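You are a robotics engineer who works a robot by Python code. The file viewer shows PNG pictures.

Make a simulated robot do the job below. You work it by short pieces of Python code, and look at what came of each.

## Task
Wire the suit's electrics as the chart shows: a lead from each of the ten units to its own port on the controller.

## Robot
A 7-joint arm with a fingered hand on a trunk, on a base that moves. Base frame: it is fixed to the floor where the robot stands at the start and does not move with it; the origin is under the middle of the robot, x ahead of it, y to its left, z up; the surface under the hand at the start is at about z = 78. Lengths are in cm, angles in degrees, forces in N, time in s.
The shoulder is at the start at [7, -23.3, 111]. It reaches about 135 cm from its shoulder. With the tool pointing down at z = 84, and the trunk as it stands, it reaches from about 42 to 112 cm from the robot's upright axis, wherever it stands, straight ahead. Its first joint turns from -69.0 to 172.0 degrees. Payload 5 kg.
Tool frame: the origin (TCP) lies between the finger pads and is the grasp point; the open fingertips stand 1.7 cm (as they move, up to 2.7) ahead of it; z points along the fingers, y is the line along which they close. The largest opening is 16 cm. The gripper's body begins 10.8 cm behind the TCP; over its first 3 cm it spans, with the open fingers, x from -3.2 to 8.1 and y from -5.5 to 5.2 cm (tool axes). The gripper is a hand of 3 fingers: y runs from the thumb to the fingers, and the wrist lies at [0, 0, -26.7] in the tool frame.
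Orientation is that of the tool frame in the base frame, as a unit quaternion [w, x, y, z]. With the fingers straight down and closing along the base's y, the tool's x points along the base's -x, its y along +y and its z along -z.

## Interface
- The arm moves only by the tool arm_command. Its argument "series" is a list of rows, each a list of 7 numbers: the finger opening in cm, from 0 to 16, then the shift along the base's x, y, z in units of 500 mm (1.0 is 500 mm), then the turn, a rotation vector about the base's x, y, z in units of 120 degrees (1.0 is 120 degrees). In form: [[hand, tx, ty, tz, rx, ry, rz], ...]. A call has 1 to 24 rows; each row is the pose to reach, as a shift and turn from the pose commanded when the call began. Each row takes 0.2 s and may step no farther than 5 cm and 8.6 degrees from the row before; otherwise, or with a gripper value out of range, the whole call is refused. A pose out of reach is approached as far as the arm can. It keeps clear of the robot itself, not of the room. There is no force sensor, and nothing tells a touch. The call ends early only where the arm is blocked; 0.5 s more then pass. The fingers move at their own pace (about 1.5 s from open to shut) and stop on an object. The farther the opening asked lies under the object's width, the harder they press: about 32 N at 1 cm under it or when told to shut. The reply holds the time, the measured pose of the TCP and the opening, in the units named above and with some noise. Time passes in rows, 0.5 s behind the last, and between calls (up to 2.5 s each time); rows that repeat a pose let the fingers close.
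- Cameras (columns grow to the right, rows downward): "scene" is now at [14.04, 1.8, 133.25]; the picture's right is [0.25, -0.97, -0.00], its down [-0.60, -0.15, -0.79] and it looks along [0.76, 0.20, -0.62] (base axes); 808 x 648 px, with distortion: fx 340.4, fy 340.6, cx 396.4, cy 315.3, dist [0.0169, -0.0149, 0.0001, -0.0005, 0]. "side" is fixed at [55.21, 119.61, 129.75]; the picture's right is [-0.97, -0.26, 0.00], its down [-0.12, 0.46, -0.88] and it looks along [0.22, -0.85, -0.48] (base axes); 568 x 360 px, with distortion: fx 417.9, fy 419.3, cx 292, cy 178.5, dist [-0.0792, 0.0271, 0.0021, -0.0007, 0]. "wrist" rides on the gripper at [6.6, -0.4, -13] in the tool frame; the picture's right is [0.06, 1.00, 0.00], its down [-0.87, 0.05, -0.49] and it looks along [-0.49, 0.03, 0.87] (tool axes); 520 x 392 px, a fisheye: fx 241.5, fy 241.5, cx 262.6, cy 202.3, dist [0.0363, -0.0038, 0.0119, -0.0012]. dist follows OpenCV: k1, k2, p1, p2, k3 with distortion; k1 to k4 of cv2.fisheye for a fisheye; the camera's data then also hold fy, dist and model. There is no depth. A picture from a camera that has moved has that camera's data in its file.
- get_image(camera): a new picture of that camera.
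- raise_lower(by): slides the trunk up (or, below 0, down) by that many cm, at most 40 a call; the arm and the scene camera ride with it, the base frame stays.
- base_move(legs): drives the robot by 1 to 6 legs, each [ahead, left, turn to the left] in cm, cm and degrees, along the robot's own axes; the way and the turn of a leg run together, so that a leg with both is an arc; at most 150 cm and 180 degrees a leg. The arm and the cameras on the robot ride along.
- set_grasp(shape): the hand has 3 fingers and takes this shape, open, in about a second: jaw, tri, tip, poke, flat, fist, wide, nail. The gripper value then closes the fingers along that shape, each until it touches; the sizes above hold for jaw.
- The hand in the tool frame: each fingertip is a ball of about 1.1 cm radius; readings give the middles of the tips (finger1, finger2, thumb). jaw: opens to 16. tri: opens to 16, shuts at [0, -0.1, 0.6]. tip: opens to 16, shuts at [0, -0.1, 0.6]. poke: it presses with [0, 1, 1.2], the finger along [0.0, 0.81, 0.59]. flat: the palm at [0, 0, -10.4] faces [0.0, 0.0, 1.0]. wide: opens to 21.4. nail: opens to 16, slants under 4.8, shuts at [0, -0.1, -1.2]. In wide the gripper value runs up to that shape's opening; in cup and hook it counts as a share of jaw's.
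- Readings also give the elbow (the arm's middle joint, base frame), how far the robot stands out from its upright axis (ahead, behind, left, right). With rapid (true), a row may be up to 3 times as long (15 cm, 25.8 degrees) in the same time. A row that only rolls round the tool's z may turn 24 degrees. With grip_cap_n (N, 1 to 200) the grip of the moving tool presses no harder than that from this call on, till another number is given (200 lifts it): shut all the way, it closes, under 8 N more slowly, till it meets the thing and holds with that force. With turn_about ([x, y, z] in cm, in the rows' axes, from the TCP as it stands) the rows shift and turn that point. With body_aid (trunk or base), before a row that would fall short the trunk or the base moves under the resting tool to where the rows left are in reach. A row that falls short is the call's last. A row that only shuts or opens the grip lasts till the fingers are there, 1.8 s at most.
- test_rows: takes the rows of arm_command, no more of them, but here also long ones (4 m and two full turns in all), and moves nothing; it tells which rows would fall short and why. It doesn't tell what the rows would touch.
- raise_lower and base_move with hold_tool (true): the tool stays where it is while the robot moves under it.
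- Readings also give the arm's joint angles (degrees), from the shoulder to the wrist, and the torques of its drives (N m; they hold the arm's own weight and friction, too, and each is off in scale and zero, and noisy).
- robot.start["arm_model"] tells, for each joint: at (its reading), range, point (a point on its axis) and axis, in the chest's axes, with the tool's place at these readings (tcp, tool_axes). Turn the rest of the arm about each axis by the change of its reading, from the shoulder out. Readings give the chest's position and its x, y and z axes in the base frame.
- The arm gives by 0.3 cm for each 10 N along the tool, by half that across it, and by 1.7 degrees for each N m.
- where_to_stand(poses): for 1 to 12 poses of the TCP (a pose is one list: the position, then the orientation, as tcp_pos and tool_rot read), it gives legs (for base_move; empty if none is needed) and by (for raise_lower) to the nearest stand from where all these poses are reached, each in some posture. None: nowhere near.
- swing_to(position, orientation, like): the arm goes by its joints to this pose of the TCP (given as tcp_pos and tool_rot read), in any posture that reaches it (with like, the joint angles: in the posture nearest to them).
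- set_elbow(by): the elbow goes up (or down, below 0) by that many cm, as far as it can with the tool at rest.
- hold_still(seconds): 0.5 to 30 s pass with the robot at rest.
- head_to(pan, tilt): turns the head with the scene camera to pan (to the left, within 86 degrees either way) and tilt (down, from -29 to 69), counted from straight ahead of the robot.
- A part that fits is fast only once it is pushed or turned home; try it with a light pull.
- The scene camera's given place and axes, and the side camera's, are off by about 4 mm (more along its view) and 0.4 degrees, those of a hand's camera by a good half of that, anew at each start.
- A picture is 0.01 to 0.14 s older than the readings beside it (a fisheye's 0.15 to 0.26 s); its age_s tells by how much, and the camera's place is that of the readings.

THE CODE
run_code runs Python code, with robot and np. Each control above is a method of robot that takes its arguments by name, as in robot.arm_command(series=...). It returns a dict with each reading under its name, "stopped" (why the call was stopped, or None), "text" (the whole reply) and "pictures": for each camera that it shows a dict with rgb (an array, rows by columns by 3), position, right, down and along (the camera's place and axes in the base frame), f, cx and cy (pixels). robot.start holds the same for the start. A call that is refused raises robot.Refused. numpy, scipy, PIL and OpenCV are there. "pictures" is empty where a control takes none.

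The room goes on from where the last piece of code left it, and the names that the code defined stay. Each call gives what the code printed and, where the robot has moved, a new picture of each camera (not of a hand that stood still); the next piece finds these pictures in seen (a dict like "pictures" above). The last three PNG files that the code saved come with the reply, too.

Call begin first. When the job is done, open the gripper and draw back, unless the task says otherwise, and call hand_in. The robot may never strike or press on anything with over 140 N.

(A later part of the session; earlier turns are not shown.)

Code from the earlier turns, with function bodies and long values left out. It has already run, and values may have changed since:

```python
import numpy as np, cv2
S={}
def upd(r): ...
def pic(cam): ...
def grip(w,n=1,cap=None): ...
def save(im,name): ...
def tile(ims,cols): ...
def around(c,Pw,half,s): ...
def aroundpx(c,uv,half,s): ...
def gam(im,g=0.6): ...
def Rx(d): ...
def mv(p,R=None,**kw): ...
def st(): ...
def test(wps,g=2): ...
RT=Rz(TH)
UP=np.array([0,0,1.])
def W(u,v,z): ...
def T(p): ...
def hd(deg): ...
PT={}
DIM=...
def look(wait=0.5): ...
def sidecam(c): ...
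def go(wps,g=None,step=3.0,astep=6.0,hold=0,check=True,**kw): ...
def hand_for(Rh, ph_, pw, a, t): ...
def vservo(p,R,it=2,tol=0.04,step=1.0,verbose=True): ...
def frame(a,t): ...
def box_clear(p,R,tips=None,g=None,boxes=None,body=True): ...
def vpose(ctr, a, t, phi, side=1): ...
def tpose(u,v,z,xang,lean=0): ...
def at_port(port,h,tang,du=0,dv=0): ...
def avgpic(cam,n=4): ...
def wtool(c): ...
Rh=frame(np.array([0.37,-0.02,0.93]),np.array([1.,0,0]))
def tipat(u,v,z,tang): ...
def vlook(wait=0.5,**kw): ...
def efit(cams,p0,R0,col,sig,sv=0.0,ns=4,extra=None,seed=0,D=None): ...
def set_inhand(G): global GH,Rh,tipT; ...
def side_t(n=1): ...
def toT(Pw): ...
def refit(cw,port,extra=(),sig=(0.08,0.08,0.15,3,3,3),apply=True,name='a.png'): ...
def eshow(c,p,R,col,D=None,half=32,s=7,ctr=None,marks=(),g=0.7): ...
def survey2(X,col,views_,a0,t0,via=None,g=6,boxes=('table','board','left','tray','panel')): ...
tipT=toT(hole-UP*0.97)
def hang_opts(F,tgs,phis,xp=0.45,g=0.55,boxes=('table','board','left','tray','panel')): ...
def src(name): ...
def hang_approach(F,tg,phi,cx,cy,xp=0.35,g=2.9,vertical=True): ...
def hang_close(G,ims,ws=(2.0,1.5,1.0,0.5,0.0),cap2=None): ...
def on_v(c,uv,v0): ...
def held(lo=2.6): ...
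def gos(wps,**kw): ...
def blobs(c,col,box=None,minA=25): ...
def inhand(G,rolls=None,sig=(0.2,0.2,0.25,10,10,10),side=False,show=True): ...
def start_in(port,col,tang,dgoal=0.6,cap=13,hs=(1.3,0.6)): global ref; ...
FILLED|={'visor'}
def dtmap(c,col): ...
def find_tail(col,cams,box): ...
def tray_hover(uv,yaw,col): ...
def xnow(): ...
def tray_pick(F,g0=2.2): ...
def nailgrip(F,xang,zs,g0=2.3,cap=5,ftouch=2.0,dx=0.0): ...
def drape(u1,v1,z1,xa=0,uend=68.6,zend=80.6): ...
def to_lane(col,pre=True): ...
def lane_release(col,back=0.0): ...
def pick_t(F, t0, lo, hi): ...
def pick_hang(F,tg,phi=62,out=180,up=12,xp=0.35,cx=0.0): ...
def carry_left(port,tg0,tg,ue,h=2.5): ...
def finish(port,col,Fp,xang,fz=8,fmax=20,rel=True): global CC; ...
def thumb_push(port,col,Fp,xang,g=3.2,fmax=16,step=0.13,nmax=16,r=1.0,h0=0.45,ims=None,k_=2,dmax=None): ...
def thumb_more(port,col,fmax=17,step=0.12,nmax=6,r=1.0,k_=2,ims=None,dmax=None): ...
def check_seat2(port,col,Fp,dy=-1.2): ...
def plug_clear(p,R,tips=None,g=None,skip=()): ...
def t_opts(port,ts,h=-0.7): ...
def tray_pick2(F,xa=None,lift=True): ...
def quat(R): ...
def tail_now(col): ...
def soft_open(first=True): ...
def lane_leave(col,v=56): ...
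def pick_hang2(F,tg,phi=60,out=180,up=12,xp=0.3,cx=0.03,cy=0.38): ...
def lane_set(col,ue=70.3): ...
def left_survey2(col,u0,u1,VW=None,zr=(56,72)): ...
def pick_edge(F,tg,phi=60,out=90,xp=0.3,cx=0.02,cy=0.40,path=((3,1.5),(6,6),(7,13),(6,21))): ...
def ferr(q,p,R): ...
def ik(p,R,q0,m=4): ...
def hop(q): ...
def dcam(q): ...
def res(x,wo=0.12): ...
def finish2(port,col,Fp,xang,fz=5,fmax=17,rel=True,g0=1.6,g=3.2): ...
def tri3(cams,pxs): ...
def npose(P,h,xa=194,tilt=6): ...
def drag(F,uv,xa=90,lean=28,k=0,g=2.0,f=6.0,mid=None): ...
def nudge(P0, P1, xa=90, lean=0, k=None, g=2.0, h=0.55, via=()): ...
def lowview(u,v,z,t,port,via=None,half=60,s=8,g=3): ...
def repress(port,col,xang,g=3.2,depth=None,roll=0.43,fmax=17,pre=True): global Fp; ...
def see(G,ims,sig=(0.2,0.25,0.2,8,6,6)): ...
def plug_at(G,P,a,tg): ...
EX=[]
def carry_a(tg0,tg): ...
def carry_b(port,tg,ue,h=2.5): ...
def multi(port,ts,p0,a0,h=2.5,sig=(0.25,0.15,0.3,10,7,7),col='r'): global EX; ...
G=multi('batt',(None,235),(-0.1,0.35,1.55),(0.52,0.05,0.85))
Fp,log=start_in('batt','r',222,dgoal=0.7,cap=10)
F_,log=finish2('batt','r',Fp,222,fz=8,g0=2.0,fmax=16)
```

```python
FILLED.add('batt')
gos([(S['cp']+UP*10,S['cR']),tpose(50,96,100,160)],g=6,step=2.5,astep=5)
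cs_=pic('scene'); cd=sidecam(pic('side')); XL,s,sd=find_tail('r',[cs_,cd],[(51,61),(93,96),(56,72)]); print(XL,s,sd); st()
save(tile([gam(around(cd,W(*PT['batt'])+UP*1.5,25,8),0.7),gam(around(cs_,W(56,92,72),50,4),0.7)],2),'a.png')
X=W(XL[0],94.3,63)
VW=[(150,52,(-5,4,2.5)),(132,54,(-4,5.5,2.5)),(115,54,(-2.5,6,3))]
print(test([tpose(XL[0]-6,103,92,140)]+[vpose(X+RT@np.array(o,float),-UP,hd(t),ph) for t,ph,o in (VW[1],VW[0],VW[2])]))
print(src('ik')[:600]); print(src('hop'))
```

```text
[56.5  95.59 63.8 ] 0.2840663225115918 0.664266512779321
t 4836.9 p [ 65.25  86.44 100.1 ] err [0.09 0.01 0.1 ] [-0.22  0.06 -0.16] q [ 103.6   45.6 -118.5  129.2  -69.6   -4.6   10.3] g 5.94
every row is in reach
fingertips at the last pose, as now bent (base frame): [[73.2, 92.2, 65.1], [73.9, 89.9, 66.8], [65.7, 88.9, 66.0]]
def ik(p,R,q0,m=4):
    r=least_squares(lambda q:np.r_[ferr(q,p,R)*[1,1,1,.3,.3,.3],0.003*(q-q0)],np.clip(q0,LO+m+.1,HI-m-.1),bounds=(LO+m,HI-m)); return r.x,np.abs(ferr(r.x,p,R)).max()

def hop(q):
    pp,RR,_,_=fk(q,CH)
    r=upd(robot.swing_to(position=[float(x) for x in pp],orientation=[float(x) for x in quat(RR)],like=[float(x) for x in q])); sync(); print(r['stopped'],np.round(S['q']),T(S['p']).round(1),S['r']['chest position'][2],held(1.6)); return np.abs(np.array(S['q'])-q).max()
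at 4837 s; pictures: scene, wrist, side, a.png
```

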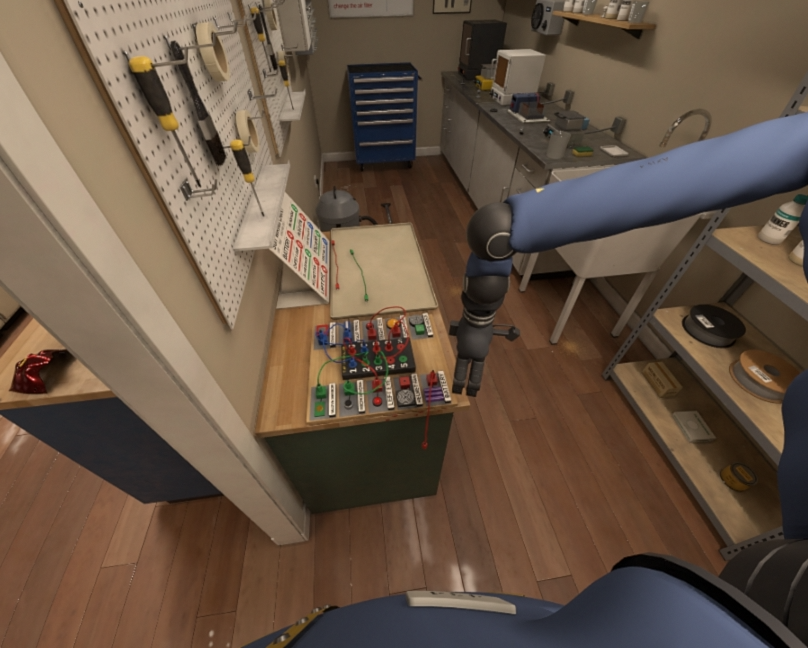

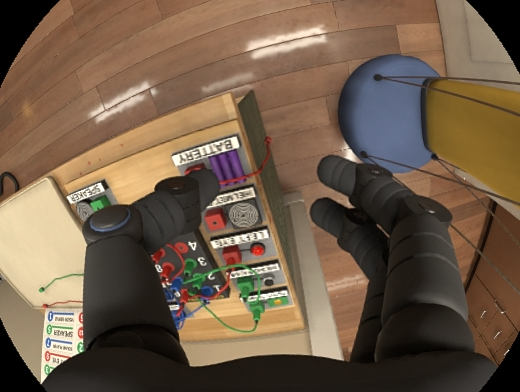

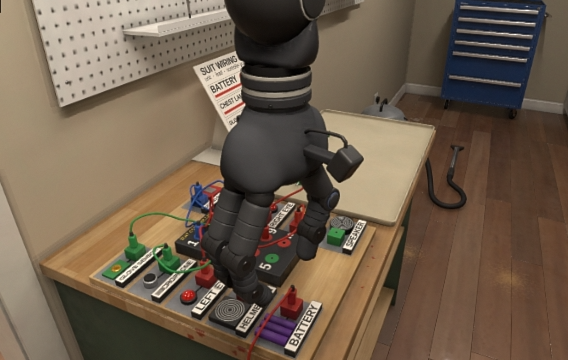

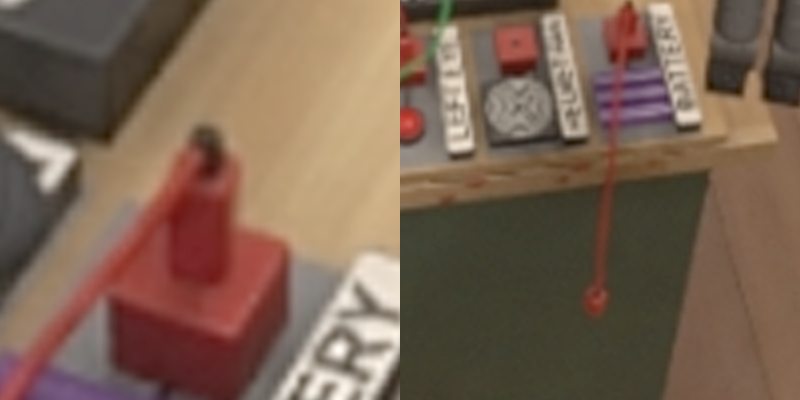

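```python
def left_survey3(col,XL,VW):
    gos([tpose(XL[0]-6,103,92,140)],g=6,step=2.5,astep=5)
    mv(*vpose(W(XL[0]-4,100.3,XL[2]+0.5),-UP,hd(128),52),g=6); cw=look(1.0)
    px,r_=blobs(cw,col,(225,110,315,235)); X=on_v(cw,px,94.3); print(px,r_,T(X)); assert r_>1
    return survey2(X,col,VW,-UP,hd(90),g=6,boxes=('table','board','left','panel','jamb'))
F=left_survey3('r',XL,VW); st()
hang_opts(F,(110,120,130,140,150),(55,59),xp=0.35,boxes=('table','board','left','panel','jamb'))
```

```text
(266.0, 195.0) 7.513599872589111 [57.48 94.3  61.04]
 plug [57.07 94.78 61.27] a [ 0.01 -0.02 -1.  ] w [-0.72  0.7  -0.02] [140, 131, 129] rms 0.16 sd [0.05 0.07 0.05 0.96 0.26 0.63] [310, 310, 309, 309, 290]
t 4848.5 p [70.68 90.15 64.54] err [0.13 0.03 0.05] [ 0.37 -0.2  -0.21] q [  49.2   51.8 -118.2  114.3   15.2  -46.1  -16.9] g 5.95
110 roll 64 [(55, 3.38, -0.02, 0.29), (59, 3.39, -0.04, 0.32)]
120 roll 74 [(55, 3.02, 0.02, 0.17), (59, 3.03, 0.0, 0.19)]
130 roll 84 [(55, 2.72, 0.02, 0.1), (59, 2.58, 0.0, 0.13)]
140 roll -86 [(55, 1.74, -0.02, 0.1), (59, 1.51, 0.0, 0.12)]
150 roll -76 [(55, 0.67, -0.02, 0.15), (59, 0.48, 0.0, 0.17)]
at 4849 s; pictures: scene, wrist, side, a.png
```

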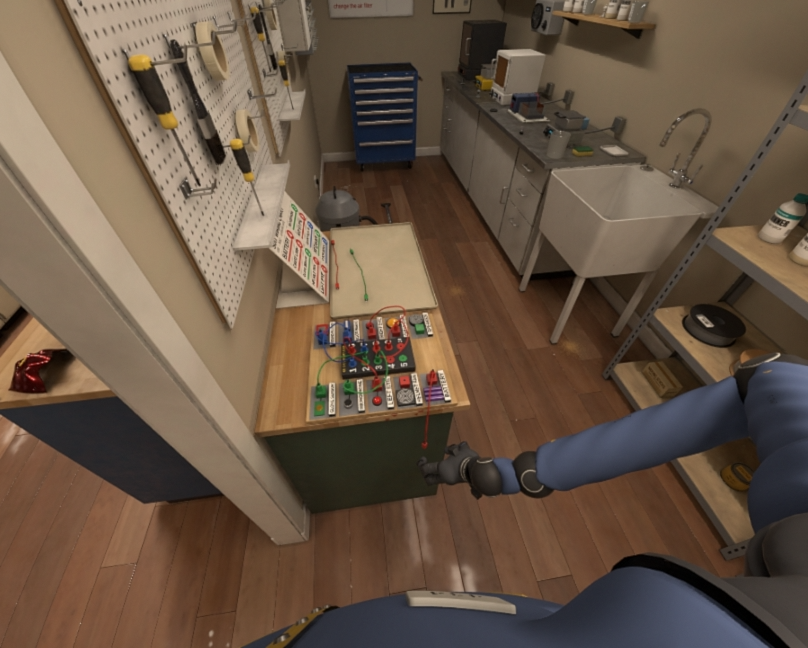

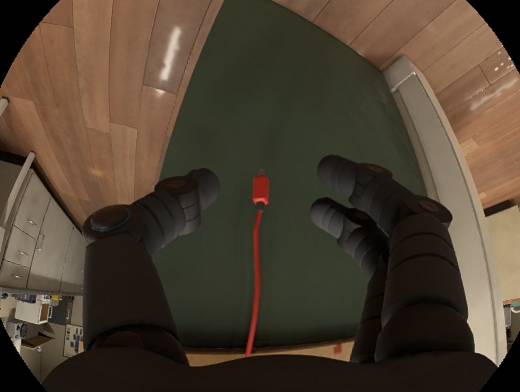

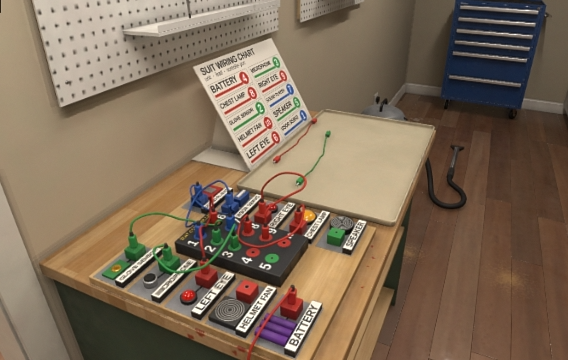

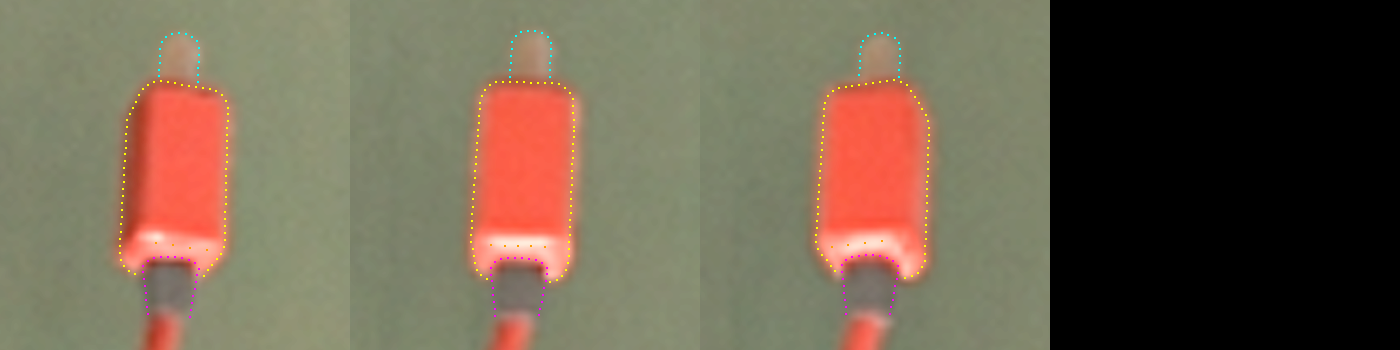

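```python
G,ims=hang_approach(F,112,55,-0.02,0.27,xp=0.35,g=2.8,vertical=False)
G=hang_close(G,ims,ws=(1.7,1.2,0.7,0.0),cap2=5.5); assert held(2.0)
p0=S['cp'].copy(); go([(p0+hd(90)*a+UP*b,None) for a,b in ((1.5,1.5),(3.5,6),(4,12))],step=1.4)
G=inhand(G,rolls=(0,15,-15)); st()
t_opts('p4',(160,170,180,190,200,210),h=-0.7)
WP=[tipat(57,98.5,84,120),tipat(57,96,92,140),tipat(59,88,95,168),tipat(62,81,92,188)]
print(test(WP))
```

```text
refit [57.14 94.83 61.17] [ 0.02 -0.02 -1.  ] [-0.72  0.7  -0.03] [160, 137, 130, 127] 0.16
 in hand [0.07 0.28 0.83] a [ 0.55 -0.01  0.83] w [ 0.79 -0.31 -0.53] [177] rms 0.16 [(np.float64(139.8), 0.0, 0.0), (np.float64(139.8), 0.0, 0.0), (np.float64(139.8), 0.0, 0.0)]
 want [0.18 0.27 0.85]
1.7 [ 1.91  1.86 -1.96]
1.2 [ 1.36  1.6  -1.37]
0.7 [ 1.31  1.61 -1.29]
0.0 [ 1.31  1.61 -1.29]
[ 1.18  1.49 -1.31]
 in hand [-0.02  0.37  0.74] a [0.43 0.16 0.89] w [ 0.88 -0.28 -0.38] [83] rms 0.20 [(np.float64(57.4), 0.0, 0.0), (np.float64(57.4), 0.0, 0.1), (np.float64(57.4), 0.01, 0.1), (np.float64(57.3), 0.0, 0.1), (np.float64(57.3), 0.0, 0.1)]
 in hand [-0.04  0.38  0.77] a [0.42 0.17 0.89] w [ 0.89 -0.27 -0.37] [85] [64, 62, 60] [ 1.18  1.49 -1.31]
 tipT [0.9  0.75 2.74] axis [0.42 0.17 0.89] t [ 0.91 -0.08 -0.42]
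t 4866.4 p [72.3  88.5  74.11] err [0.12 0.11 0.15] [ 0.44 -0.24  0.13] q [  53.5   54.6 -114.1  124.     6.3  -54.   -10.1] g 0.92
160 {'p3': 0.44, 'p9': 1.62, 'leye': 3.63} {'board': 2.87, 'left': 2.51, 'right': 7.41}
170 {'p3': 0.64, 'p9': 1.4, 'p8': 3.59} {'board': 2.87, 'left': 2.58, 'right': 7.29}
180 {'p3': 0.9, 'p9': 1.19, 'p8': 3.33} {'board': 2.87, 'left': 2.7, 'right': 7.2}
190 {'p9': 1.04, 'p3': 1.19, 'p8': 3.09} {'board': 2.87, 'left': 2.89, 'right': 7.16}
200 {'p9': 0.94, 'p3': 1.5, 'p8': 2.87} {'board': 2.87, 'left': 3.15, 'right': 7.14}
210 {'p9': 0.92, 'p3': 1.73, 'p8': 2.64} {'board': 2.87, 'left': 3.44, 'right': 7.15}
every row is in reach
fingertips at the last pose, as now bent (base frame): [[73.1, 70.6, 93.7], [75.9, 70.8, 94.8], [74.2, 68.1, 94.9]]
at 4866 s; pictures: scene, wrist, side, a.png
```

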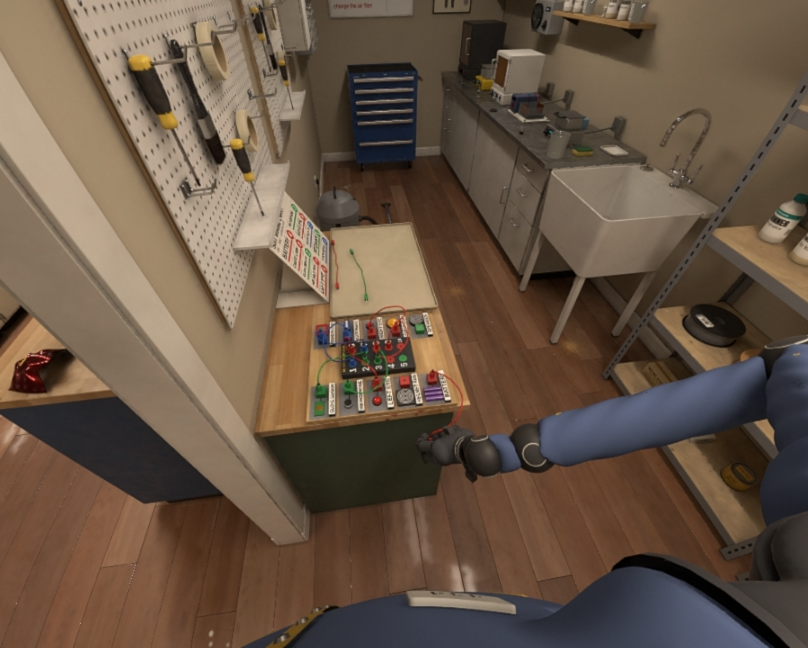

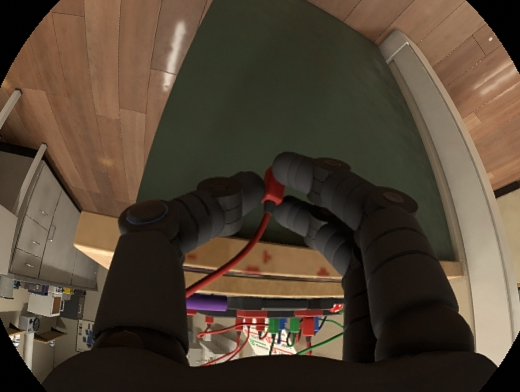

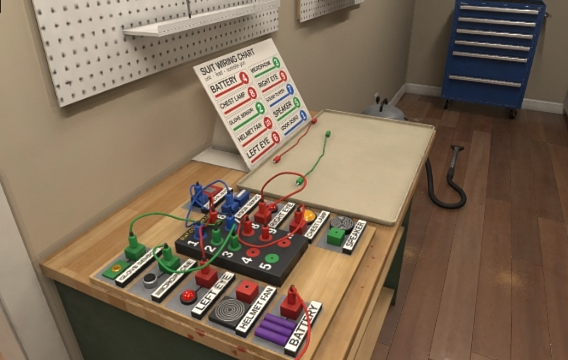

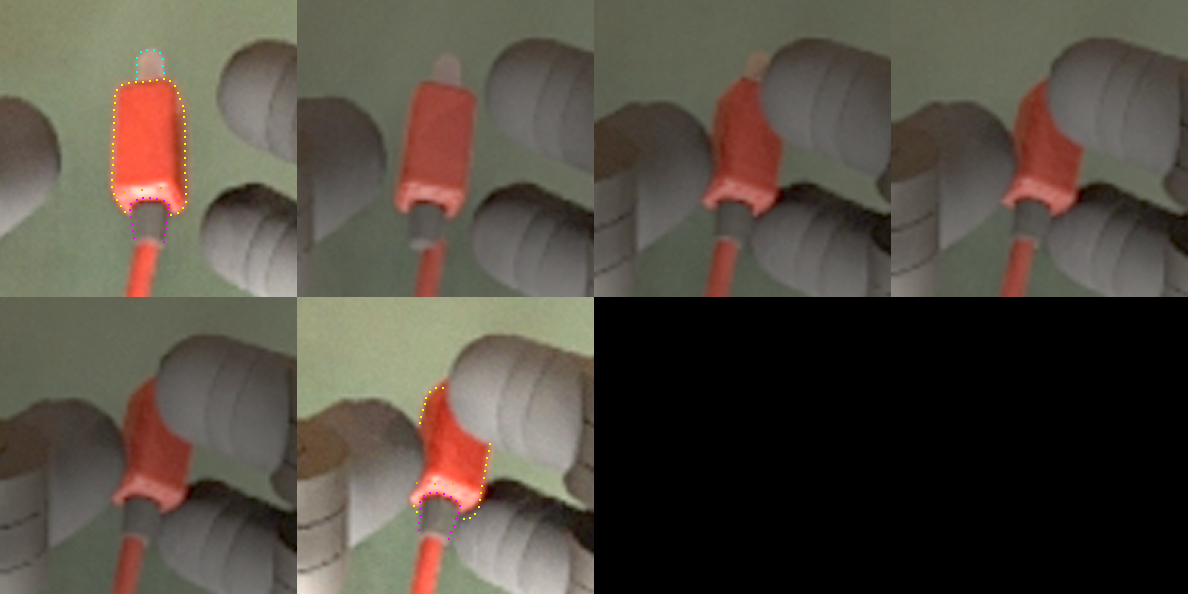

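```python
WP=[tipat(57,98.5,84,120),tipat(57,96,94,140),tipat(59,88,99,168),tipat(63,80,95,192),at_port('p4',4,195,dv=1.0)]
for wp in WP:
    go([wp],step=1.3,astep=3); assert held(1.8)
upd(robot.hold_still(seconds=0.6)); st()
G=multi('p4',(None,),GH['p']+np.array([-0.1,0,0.2]),GH['R'][:,0])
save(tile([gam(around(sidecam(avgpic('side',2)[0]),W(*PT['p4'])+UP*3,60,5),0.7),gam(aroundpx(S['cw'],(270,190),150,2),0.7)],2),'c.png')
```

```text
t 4879.6 p [76.99 65.45 89.4 ] err [ 0.13  0.06 -0.03] [-0.17 -0.05 -0.44] q [ 77.5  41.7 -98.2 101.3 -50.5  -1.7 -47. ] g 0.9
[ 1.18  1.49 -1.31]
[-0.15  0.45  1.12] [0.48 0.2  0.85] [ 0.75  0.41 -0.52] [76, 15] 69.1 [0.92 0.88 3.01]
[-0.12  0.47  1.23] [0.56 0.21 0.8 ] [ 0.63  0.52 -0.57] [81, 16] 65.3 [1.11 0.94 3.02]
[-0.14  0.46  1.13] [0.5  0.21 0.84] [ 0.22  0.91 -0.35] [79, 12] 64.0 [0.97 0.92 2.99]
[-0.16  0.44  1.11] [0.48 0.2  0.86] [ 0.77  0.38 -0.51] [77, 13] 63.5 [0.9  0.88 3.02]
at 4880 s; pictures: scene, wrist, side, a.png, c.png
```

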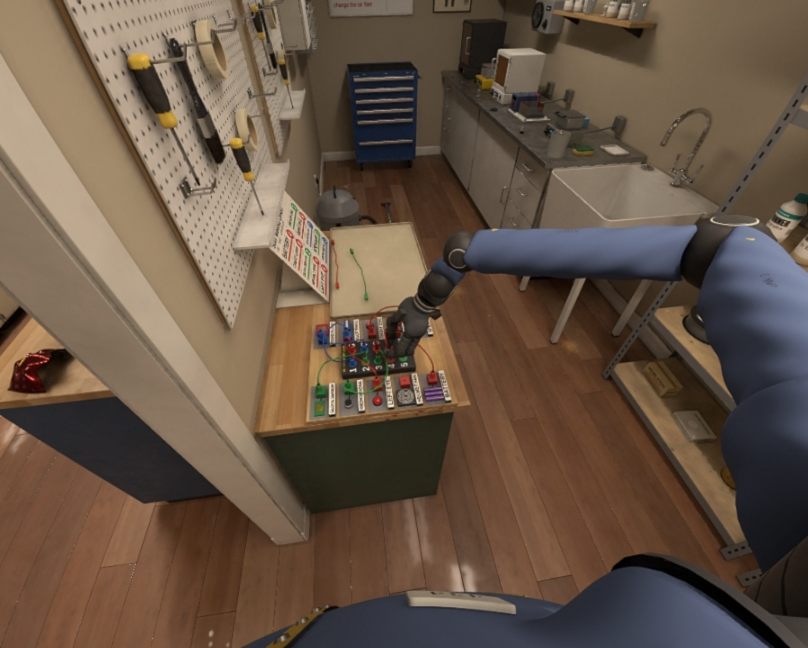

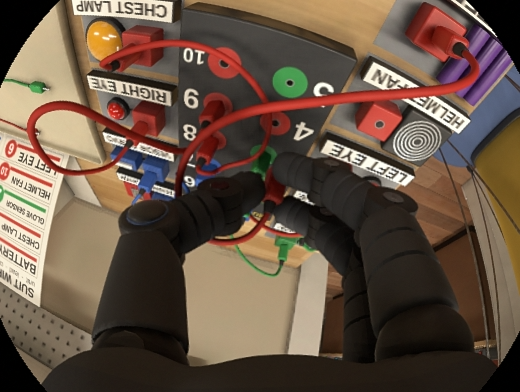

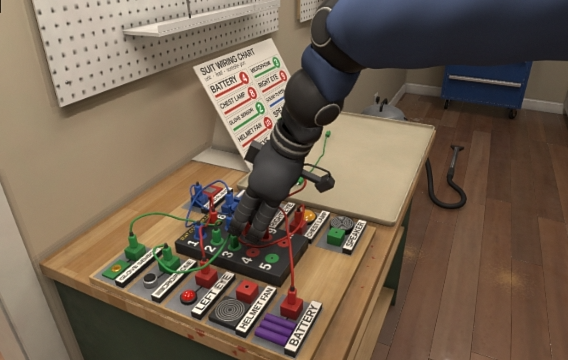

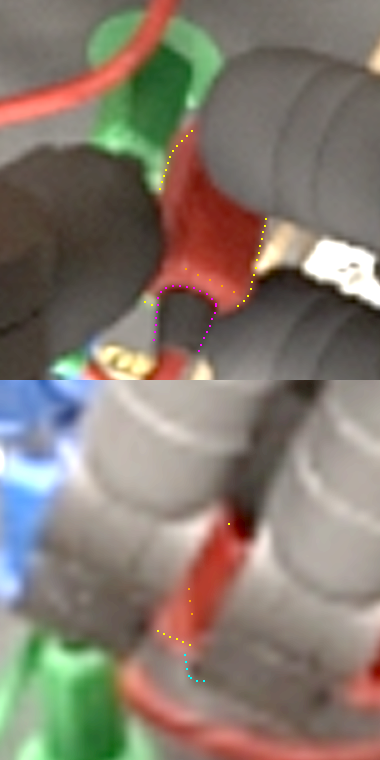

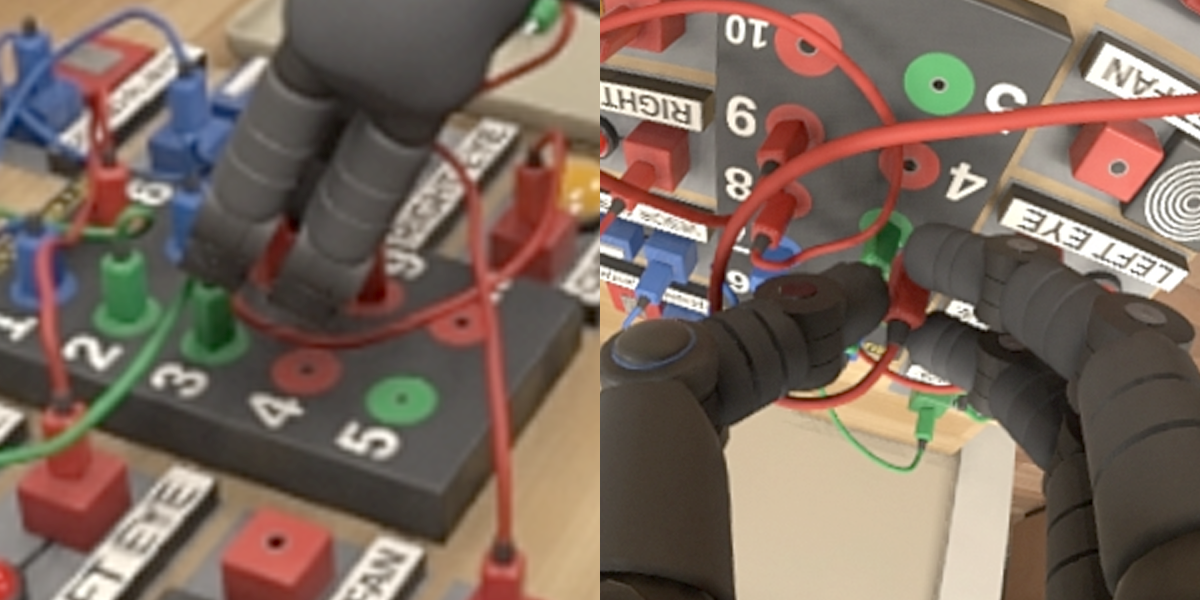

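```python
set_inhand(G)
G=multi('p4',(208,225),G['p'],G['R'][:,0],h=3.0,sig=(0.2,0.12,0.25,8,6,6))
save(tile([gam(around(sidecam(avgpic('side',2)[0]),W(*PT['p4'])+UP*3,60,5),0.7),gam(aroundpx(S['cw'],(270,190),150,2),0.7)],2),'c.png')
```

```text
tipT [0.92 0.88 3.01] axis [0.48 0.2  0.85] t [ 0.88 -0.11 -0.47]
[ 1.18  1.49 -1.31]
[ 1.18  1.49 -1.31]
[-0.06  0.47  1.11] [0.56 0.21 0.8 ] [ 0.66  0.47 -0.58] [101, 95, 5, 8] 134.3 [1.18 0.94 2.89]
[-0.19  0.45  1.18] [0.47 0.2  0.86] [ 0.75  0.41 -0.51] [76, 76, 6, 9] 119.7 [0.86 0.89 3.08]
[0.03 0.45 0.96] [0.57 0.19 0.8 ] [ 0.73  0.32 -0.6 ] [81, 78, 0, 9] 117.2 [1.3  0.89 2.73]
[-0.18  0.47  1.17] [0.48 0.2  0.85] [ 0.18  0.93 -0.32] [68, 61, 5, 12] 104.3 [0.9  0.92 3.06]
at 4885 s; pictures: scene, wrist, side, a.png, c.png
```

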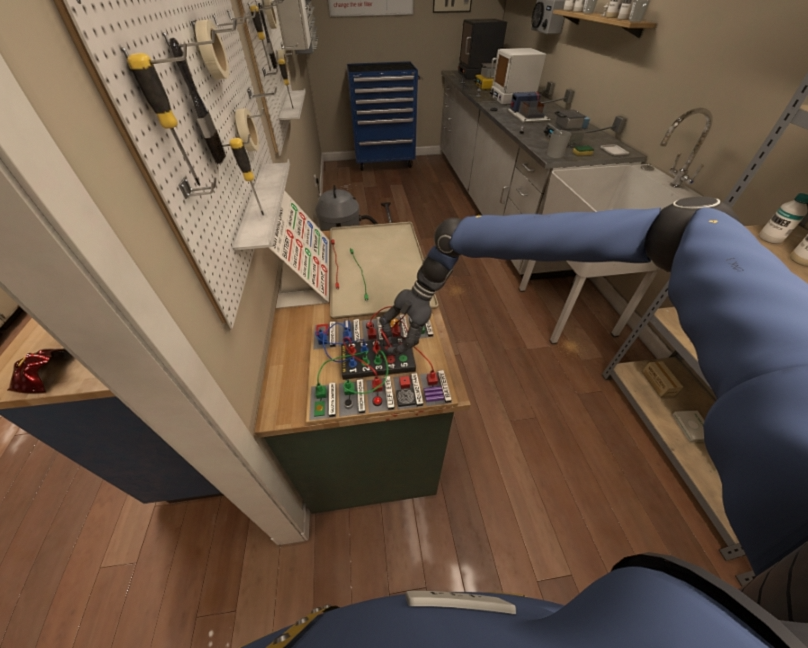

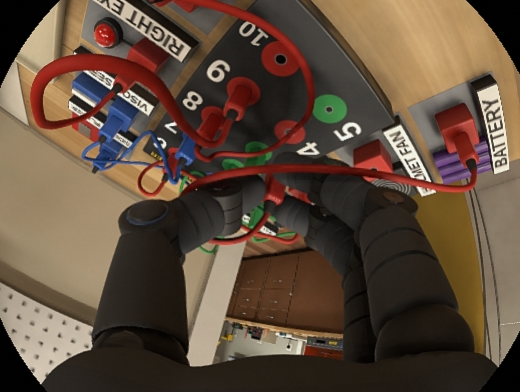

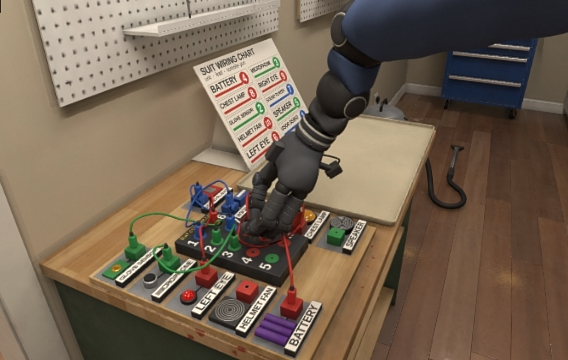

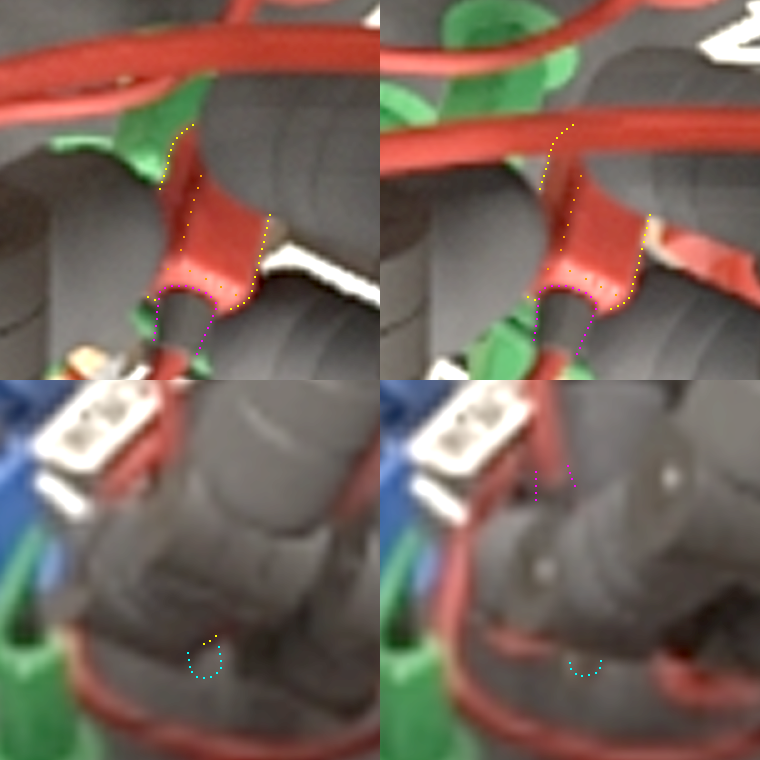

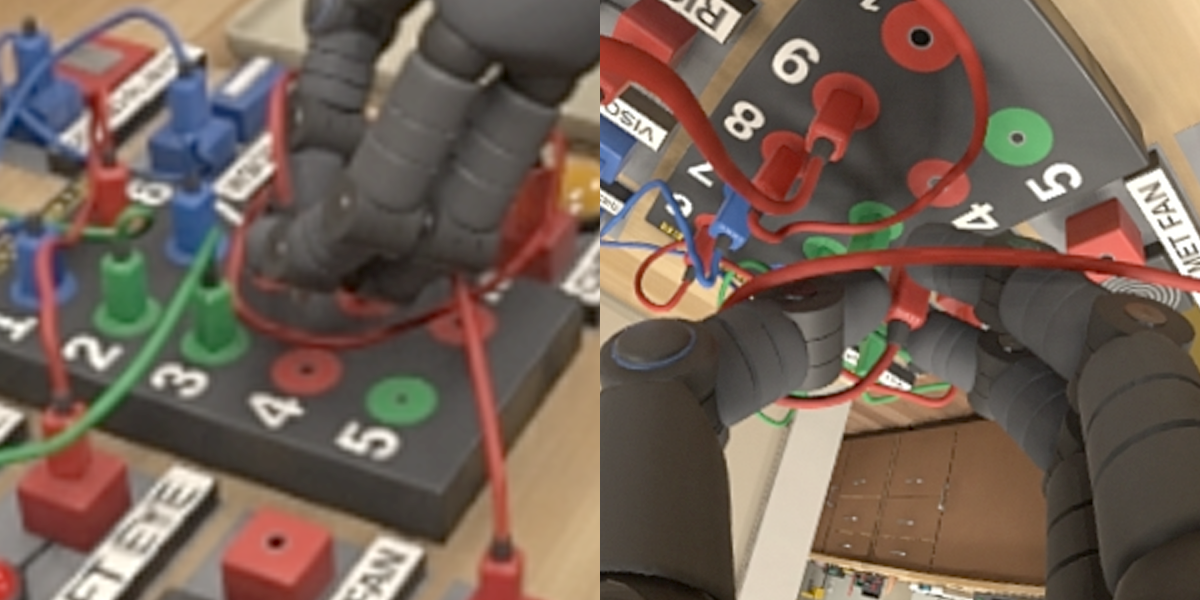

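```python
set_inhand(G)
def tilt_views(P,ts,G,col='r',tilt=25,sig=(0.2,0.12,0.25,8,6,6)):
    global EX
    EX=[];WV=[]
    for tg in ts:
        a=-UP*np.cos(np.radians(tilt))+hd(113)*np.sin(np.radians(tilt)); t=hd(tg)-a*(hd(tg)@a); t/=np.linalg.norm(t)
        mv(*hand_for(Rh,tipT,W(*P),a,t),step=1.0,astep=4); upd(robot.hold_still(seconds=0.6))
        cw=vlook(); EX.append(side_t(3)); WV.append(wtool(cw)); print(S['tips'][:,1],S['vp']-S['mp'])
    S['cw']=cw; out=[]
    for ro in (0,0,20,-20):
        out.append(efit(WV+EX,G['p'],G['R']@Rx(ro),col,sig,sv=[0]*len(WV)+[0.04]*len(EX),ns=2,seed=len(out)))
    out.sort(key=lambda F:-F['score'])
    for G in out: print(G['p'],G['R'][:,0],G['R'][:,1],G['n'],'%.1f'%G['score'],G['p']+G['R'][:,0]*(DIM[col]['L']/2+DIM[col]['tip']))
    G=out[0]; n=len(WV)
    save(tile([eshow(c,G['p'],G['R'],col,half=38,s=5,ctr=(270,180)) for c in WV]+[eshow(c,G['p']+G['dv'][n+i],G['R'],col,half=19,s=10) for i,c in enumerate(EX)],n),'a.png'); return G
gos([at_port('p4',4.5,195,du=-1.5),tipat(57,77,89,195)],step=1.0,astep=4)
G=tilt_views((51,78,87.5),(185,212),G)
```

```text
tipT [1.18 0.94 2.89] axis [0.56 0.21 0.8 ] t [ 0.83 -0.14 -0.54]
[ 1.18  1.49 -1.31] [ 0.16 -0.16 -0.05]
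[ 1.18  1.49 -1.31] [ 0.19 -0.13 -0.05]
[-0.08  0.48  1.27] [0.62 0.2  0.76] [ 0.7   0.29 -0.65] [74, 72, 42, 36] 185.4 [1.29 0.93 2.96]
[-0.07  0.48  1.27] [0.62 0.2  0.76] [ 0.7   0.3  -0.65] [77, 73, 39, 34] 181.2 [1.3  0.93 2.96]
[-0.07  0.48  1.27] [0.62 0.2  0.76] [ 0.7   0.3  -0.65] [76, 73, 38, 34] 181.1 [1.3  0.93 2.96]
[-0.08  0.49  1.29] [0.62 0.21 0.76] [ 0.61  0.47 -0.64] [86, 75, 41, 38] 179.7 [1.29 0.96 2.96]
at 4894 s; pictures: scene, wrist, side, a.png
```

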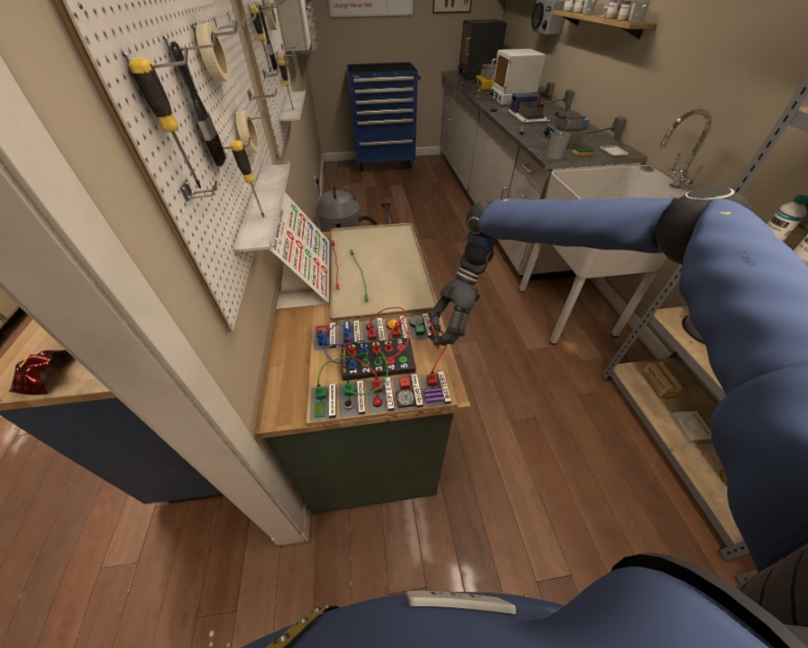

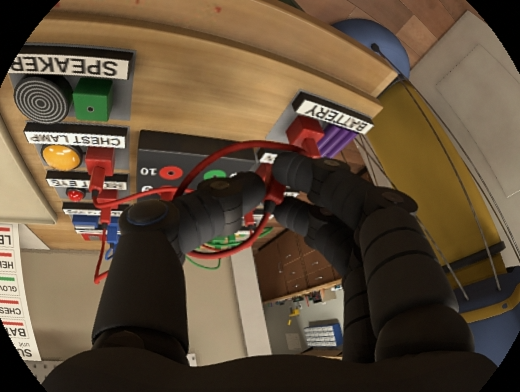

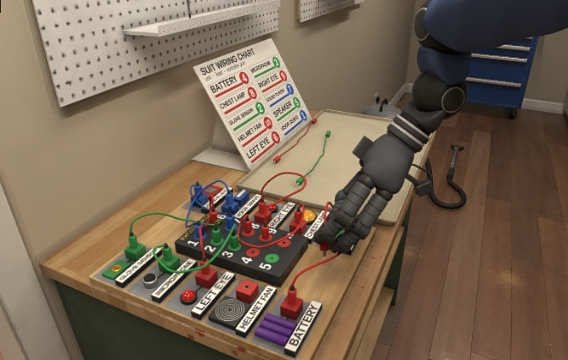

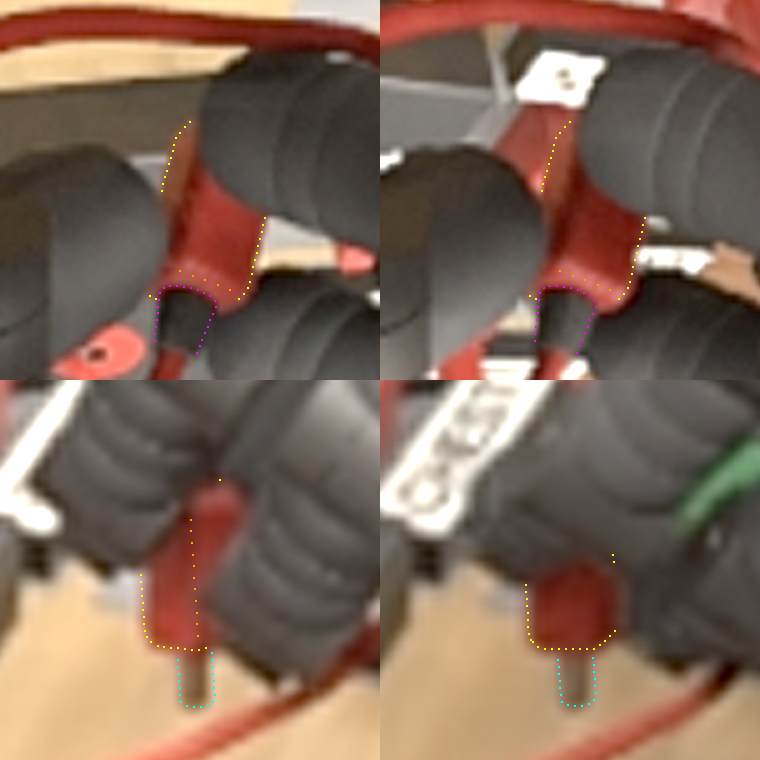

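```python
set_inhand(G)
for t in (175,185,195):
    for h in (-0.3,-0.7):
        p,R=at_port('p4',h,t); print(t,h,plug_clear(p,R,tips=S['tips']),box_clear(p,R,tips=S['tips'],boxes=('ctl','left')))
gos([tipat(57,78,89,190),at_port('p4',4.5,188,du=-1,dv=1.5),at_port('p4',1.3,188,dv=1.2)],step=1.0,astep=4)
cw=vservo(*at_port('p4',1.0,188),it=1,verbose=False); G=refit(cw,'p4',extra=EX,sig=(0.06,0.06,0.08,4,3,3),name='b.png')
save(tile([gam(around(sidecam(avgpic('side',2)[0]),W(*PT['p4'])+UP*3,60,5),0.7),gam(aroundpx(cw,(270,170),100,3),0.7)],2),'c.png')
```

```text
tipT [1.29 0.93 2.96] axis [0.62 0.2  0.76] t [ 0.79 -0.16 -0.6 ]
175 -0.3 {'p3': 1.27, 'p9': 1.67, 'p8': 4.02} {'ctl': 0.34, 'left': 2.66}
175 -0.7 {'p3': 1.21, 'p9': 1.63, 'p8': 4.0} {'ctl': -0.06, 'left': 2.29}
185 -0.3 {'p9': 1.45, 'p3': 1.5, 'p8': 3.72} {'ctl': 0.34, 'left': 2.82}
185 -0.7 {'p9': 1.41, 'p3': 1.45, 'p8': 3.69} {'ctl': -0.06, 'left': 2.47}
195 -0.3 {'p9': 1.28, 'p3': 1.75, 'p8': 3.42} {'ctl': 0.34, 'left': 3.07}
195 -0.7 {'p9': 1.18, 'p3': 1.71, 'p8': 3.4} {'ctl': -0.06, 'left': 2.73}
 fit [-0.06  0.49  1.29] [0.62 0.2  0.76] [74, 0, 40, 34] rms 0.26 [0.01 0.01 0.03 1.86 0.48 0.93] [(np.float64(129.0), 0.0, 0.0), (np.float64(128.9), 0.0, 0.0)] dv [-0.  0.  0.]
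 tipT [1.32 0.93 2.97] axis [0.62 0.2  0.76] t [ 0.78 -0.16 -0.6 ]
at 4904 s; pictures: scene, wrist, side, b.png, c.png
```

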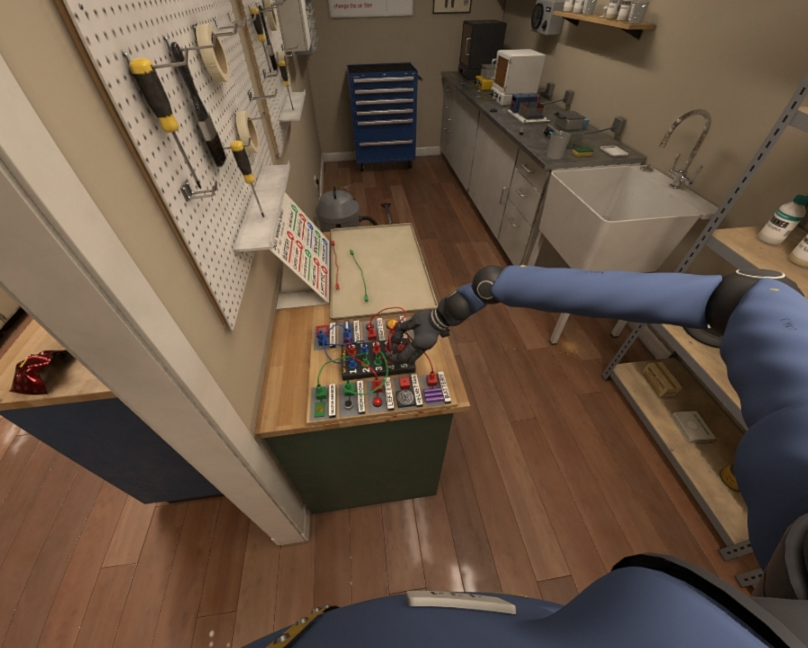

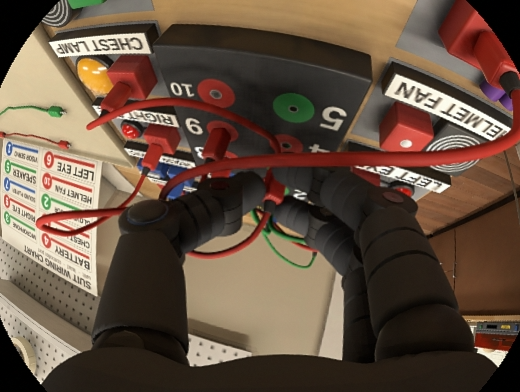

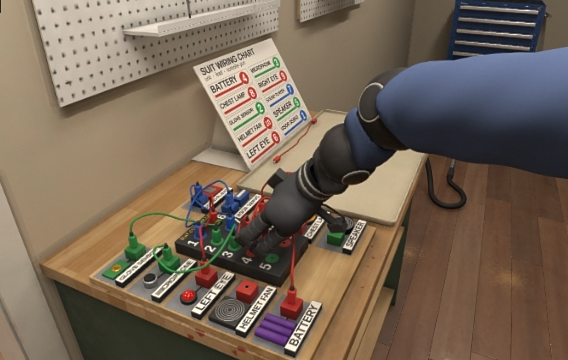

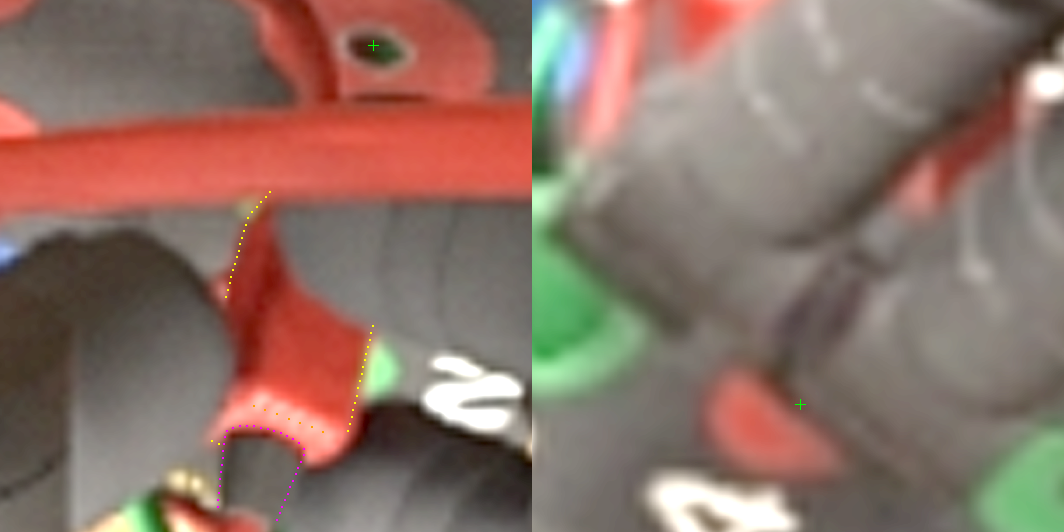

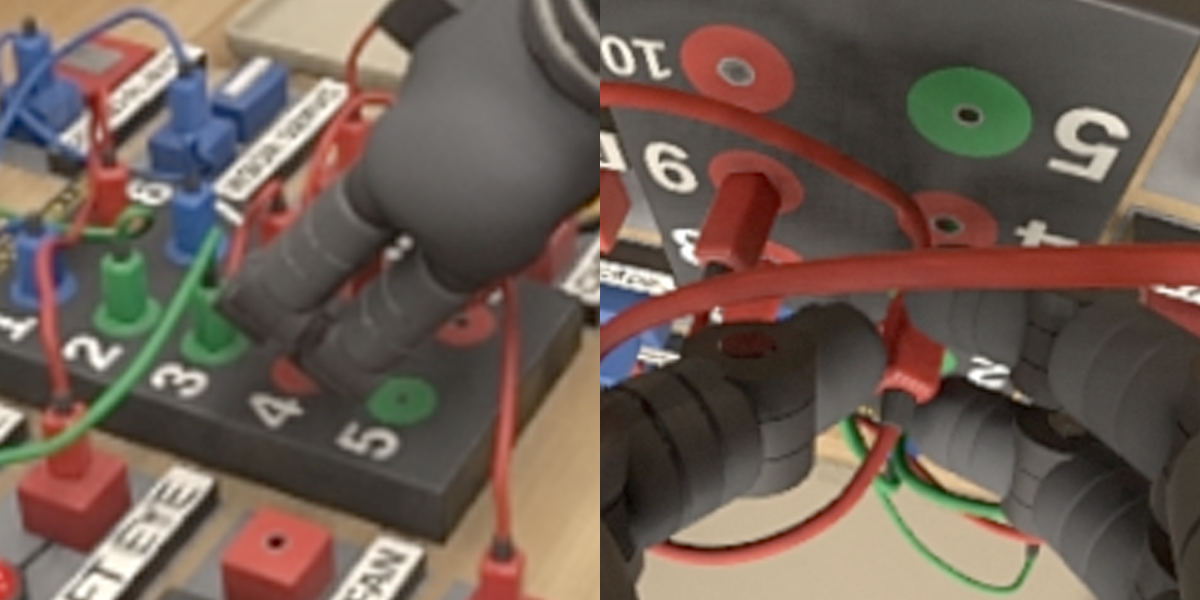

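```python
Fp,log=start_in('p4','r',188,dgoal=0.6,cap=11,hs=()); print(log)
```

```text
vservo [0.06 0.   0.08] [ 0.2  -0.55 -0.07] 24
  vservo [ 0.04  0.02 -0.08] [ 0.21 -0.56 -0.05] 16
  vservo [-0.02 -0.07  0.01] [ 0.22 -0.52 -0.07] 24
  d 0.01 F -0.3 [0.02 0.04] [ 1.18  1.49 -1.31]
  d 0.14 F 0.5 [0.02 0.02] [ 1.18  1.49 -1.31]
  d 0.25 F 0.8 [-0.04  0.03] [ 1.18  1.49 -1.25]
  d 0.31 F 0.5 [-0.03  0.04] [ 1.18  1.49 -1.25]
  d 0.43 F 2.4 [-0.03  0.04] [ 1.18  1.49 -1.25]
  depth 0.21 axis [-0.    0.01 -1.  ] n [0.38 0.93 0.01] [74, 0] sdz 0.04
  depth 0.32 axis [-0.    0.01 -1.  ] n [0.39 0.92 0.01] [63, 0] sdz 0.04
     F 3.0 tool z 2.70 [ 1.18  1.49 -1.25]
  depth 0.37 axis [-0.02 -0.01 -1.  ] n [ 0.41  0.91 -0.02] [64, 0] sdz 0.04
     F 4.5 tool z 2.64 [ 1.18  1.49 -1.25]
  depth 0.36 axis [-0.02 -0.01 -1.  ] n [ 0.42  0.91 -0.02] [66, 0] sdz 0.04
     F 7.8 tool z 2.60 [ 1.11  1.49 -1.25]
  depth 0.34 axis [-0. -0. -1.] n [ 0.43  0.9  -0.  ] [77, 0] sdz 0.04
     F 8.7 tool z 2.57 [ 1.11  1.49 -1.25]
  depth 0.34 axis [-0.   -0.01 -1.  ] n [ 0.44  0.9  -0.01] [77, 0] sdz 0.04
     F 11.3 tool z 2.55 [ 1.11  1.49 -1.25]
  depth 0.34 axis [-0.03 -0.02 -1.  ] n [ 0.41  0.91 -0.03] [73, 0] sdz 0.03
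     F 14.7 tool z 2.49 [ 0.98  1.49 -1.25]
[(np.float64(0.3195595248222256), 3.047230654321616), (np.float64(0.3700728017668107), 4.462786722397953), (np.float64(0.35669461238696076), 7.804410707317341), (np.float64(0.33738266291179375), 8.725466085933627), (np.float64(0.3380575440982918), 11.259906068778802), (np.float64(0.3372443714665687), 14.697638792936402)]
at 4919 s; pictures: scene, wrist, side, a.png
```

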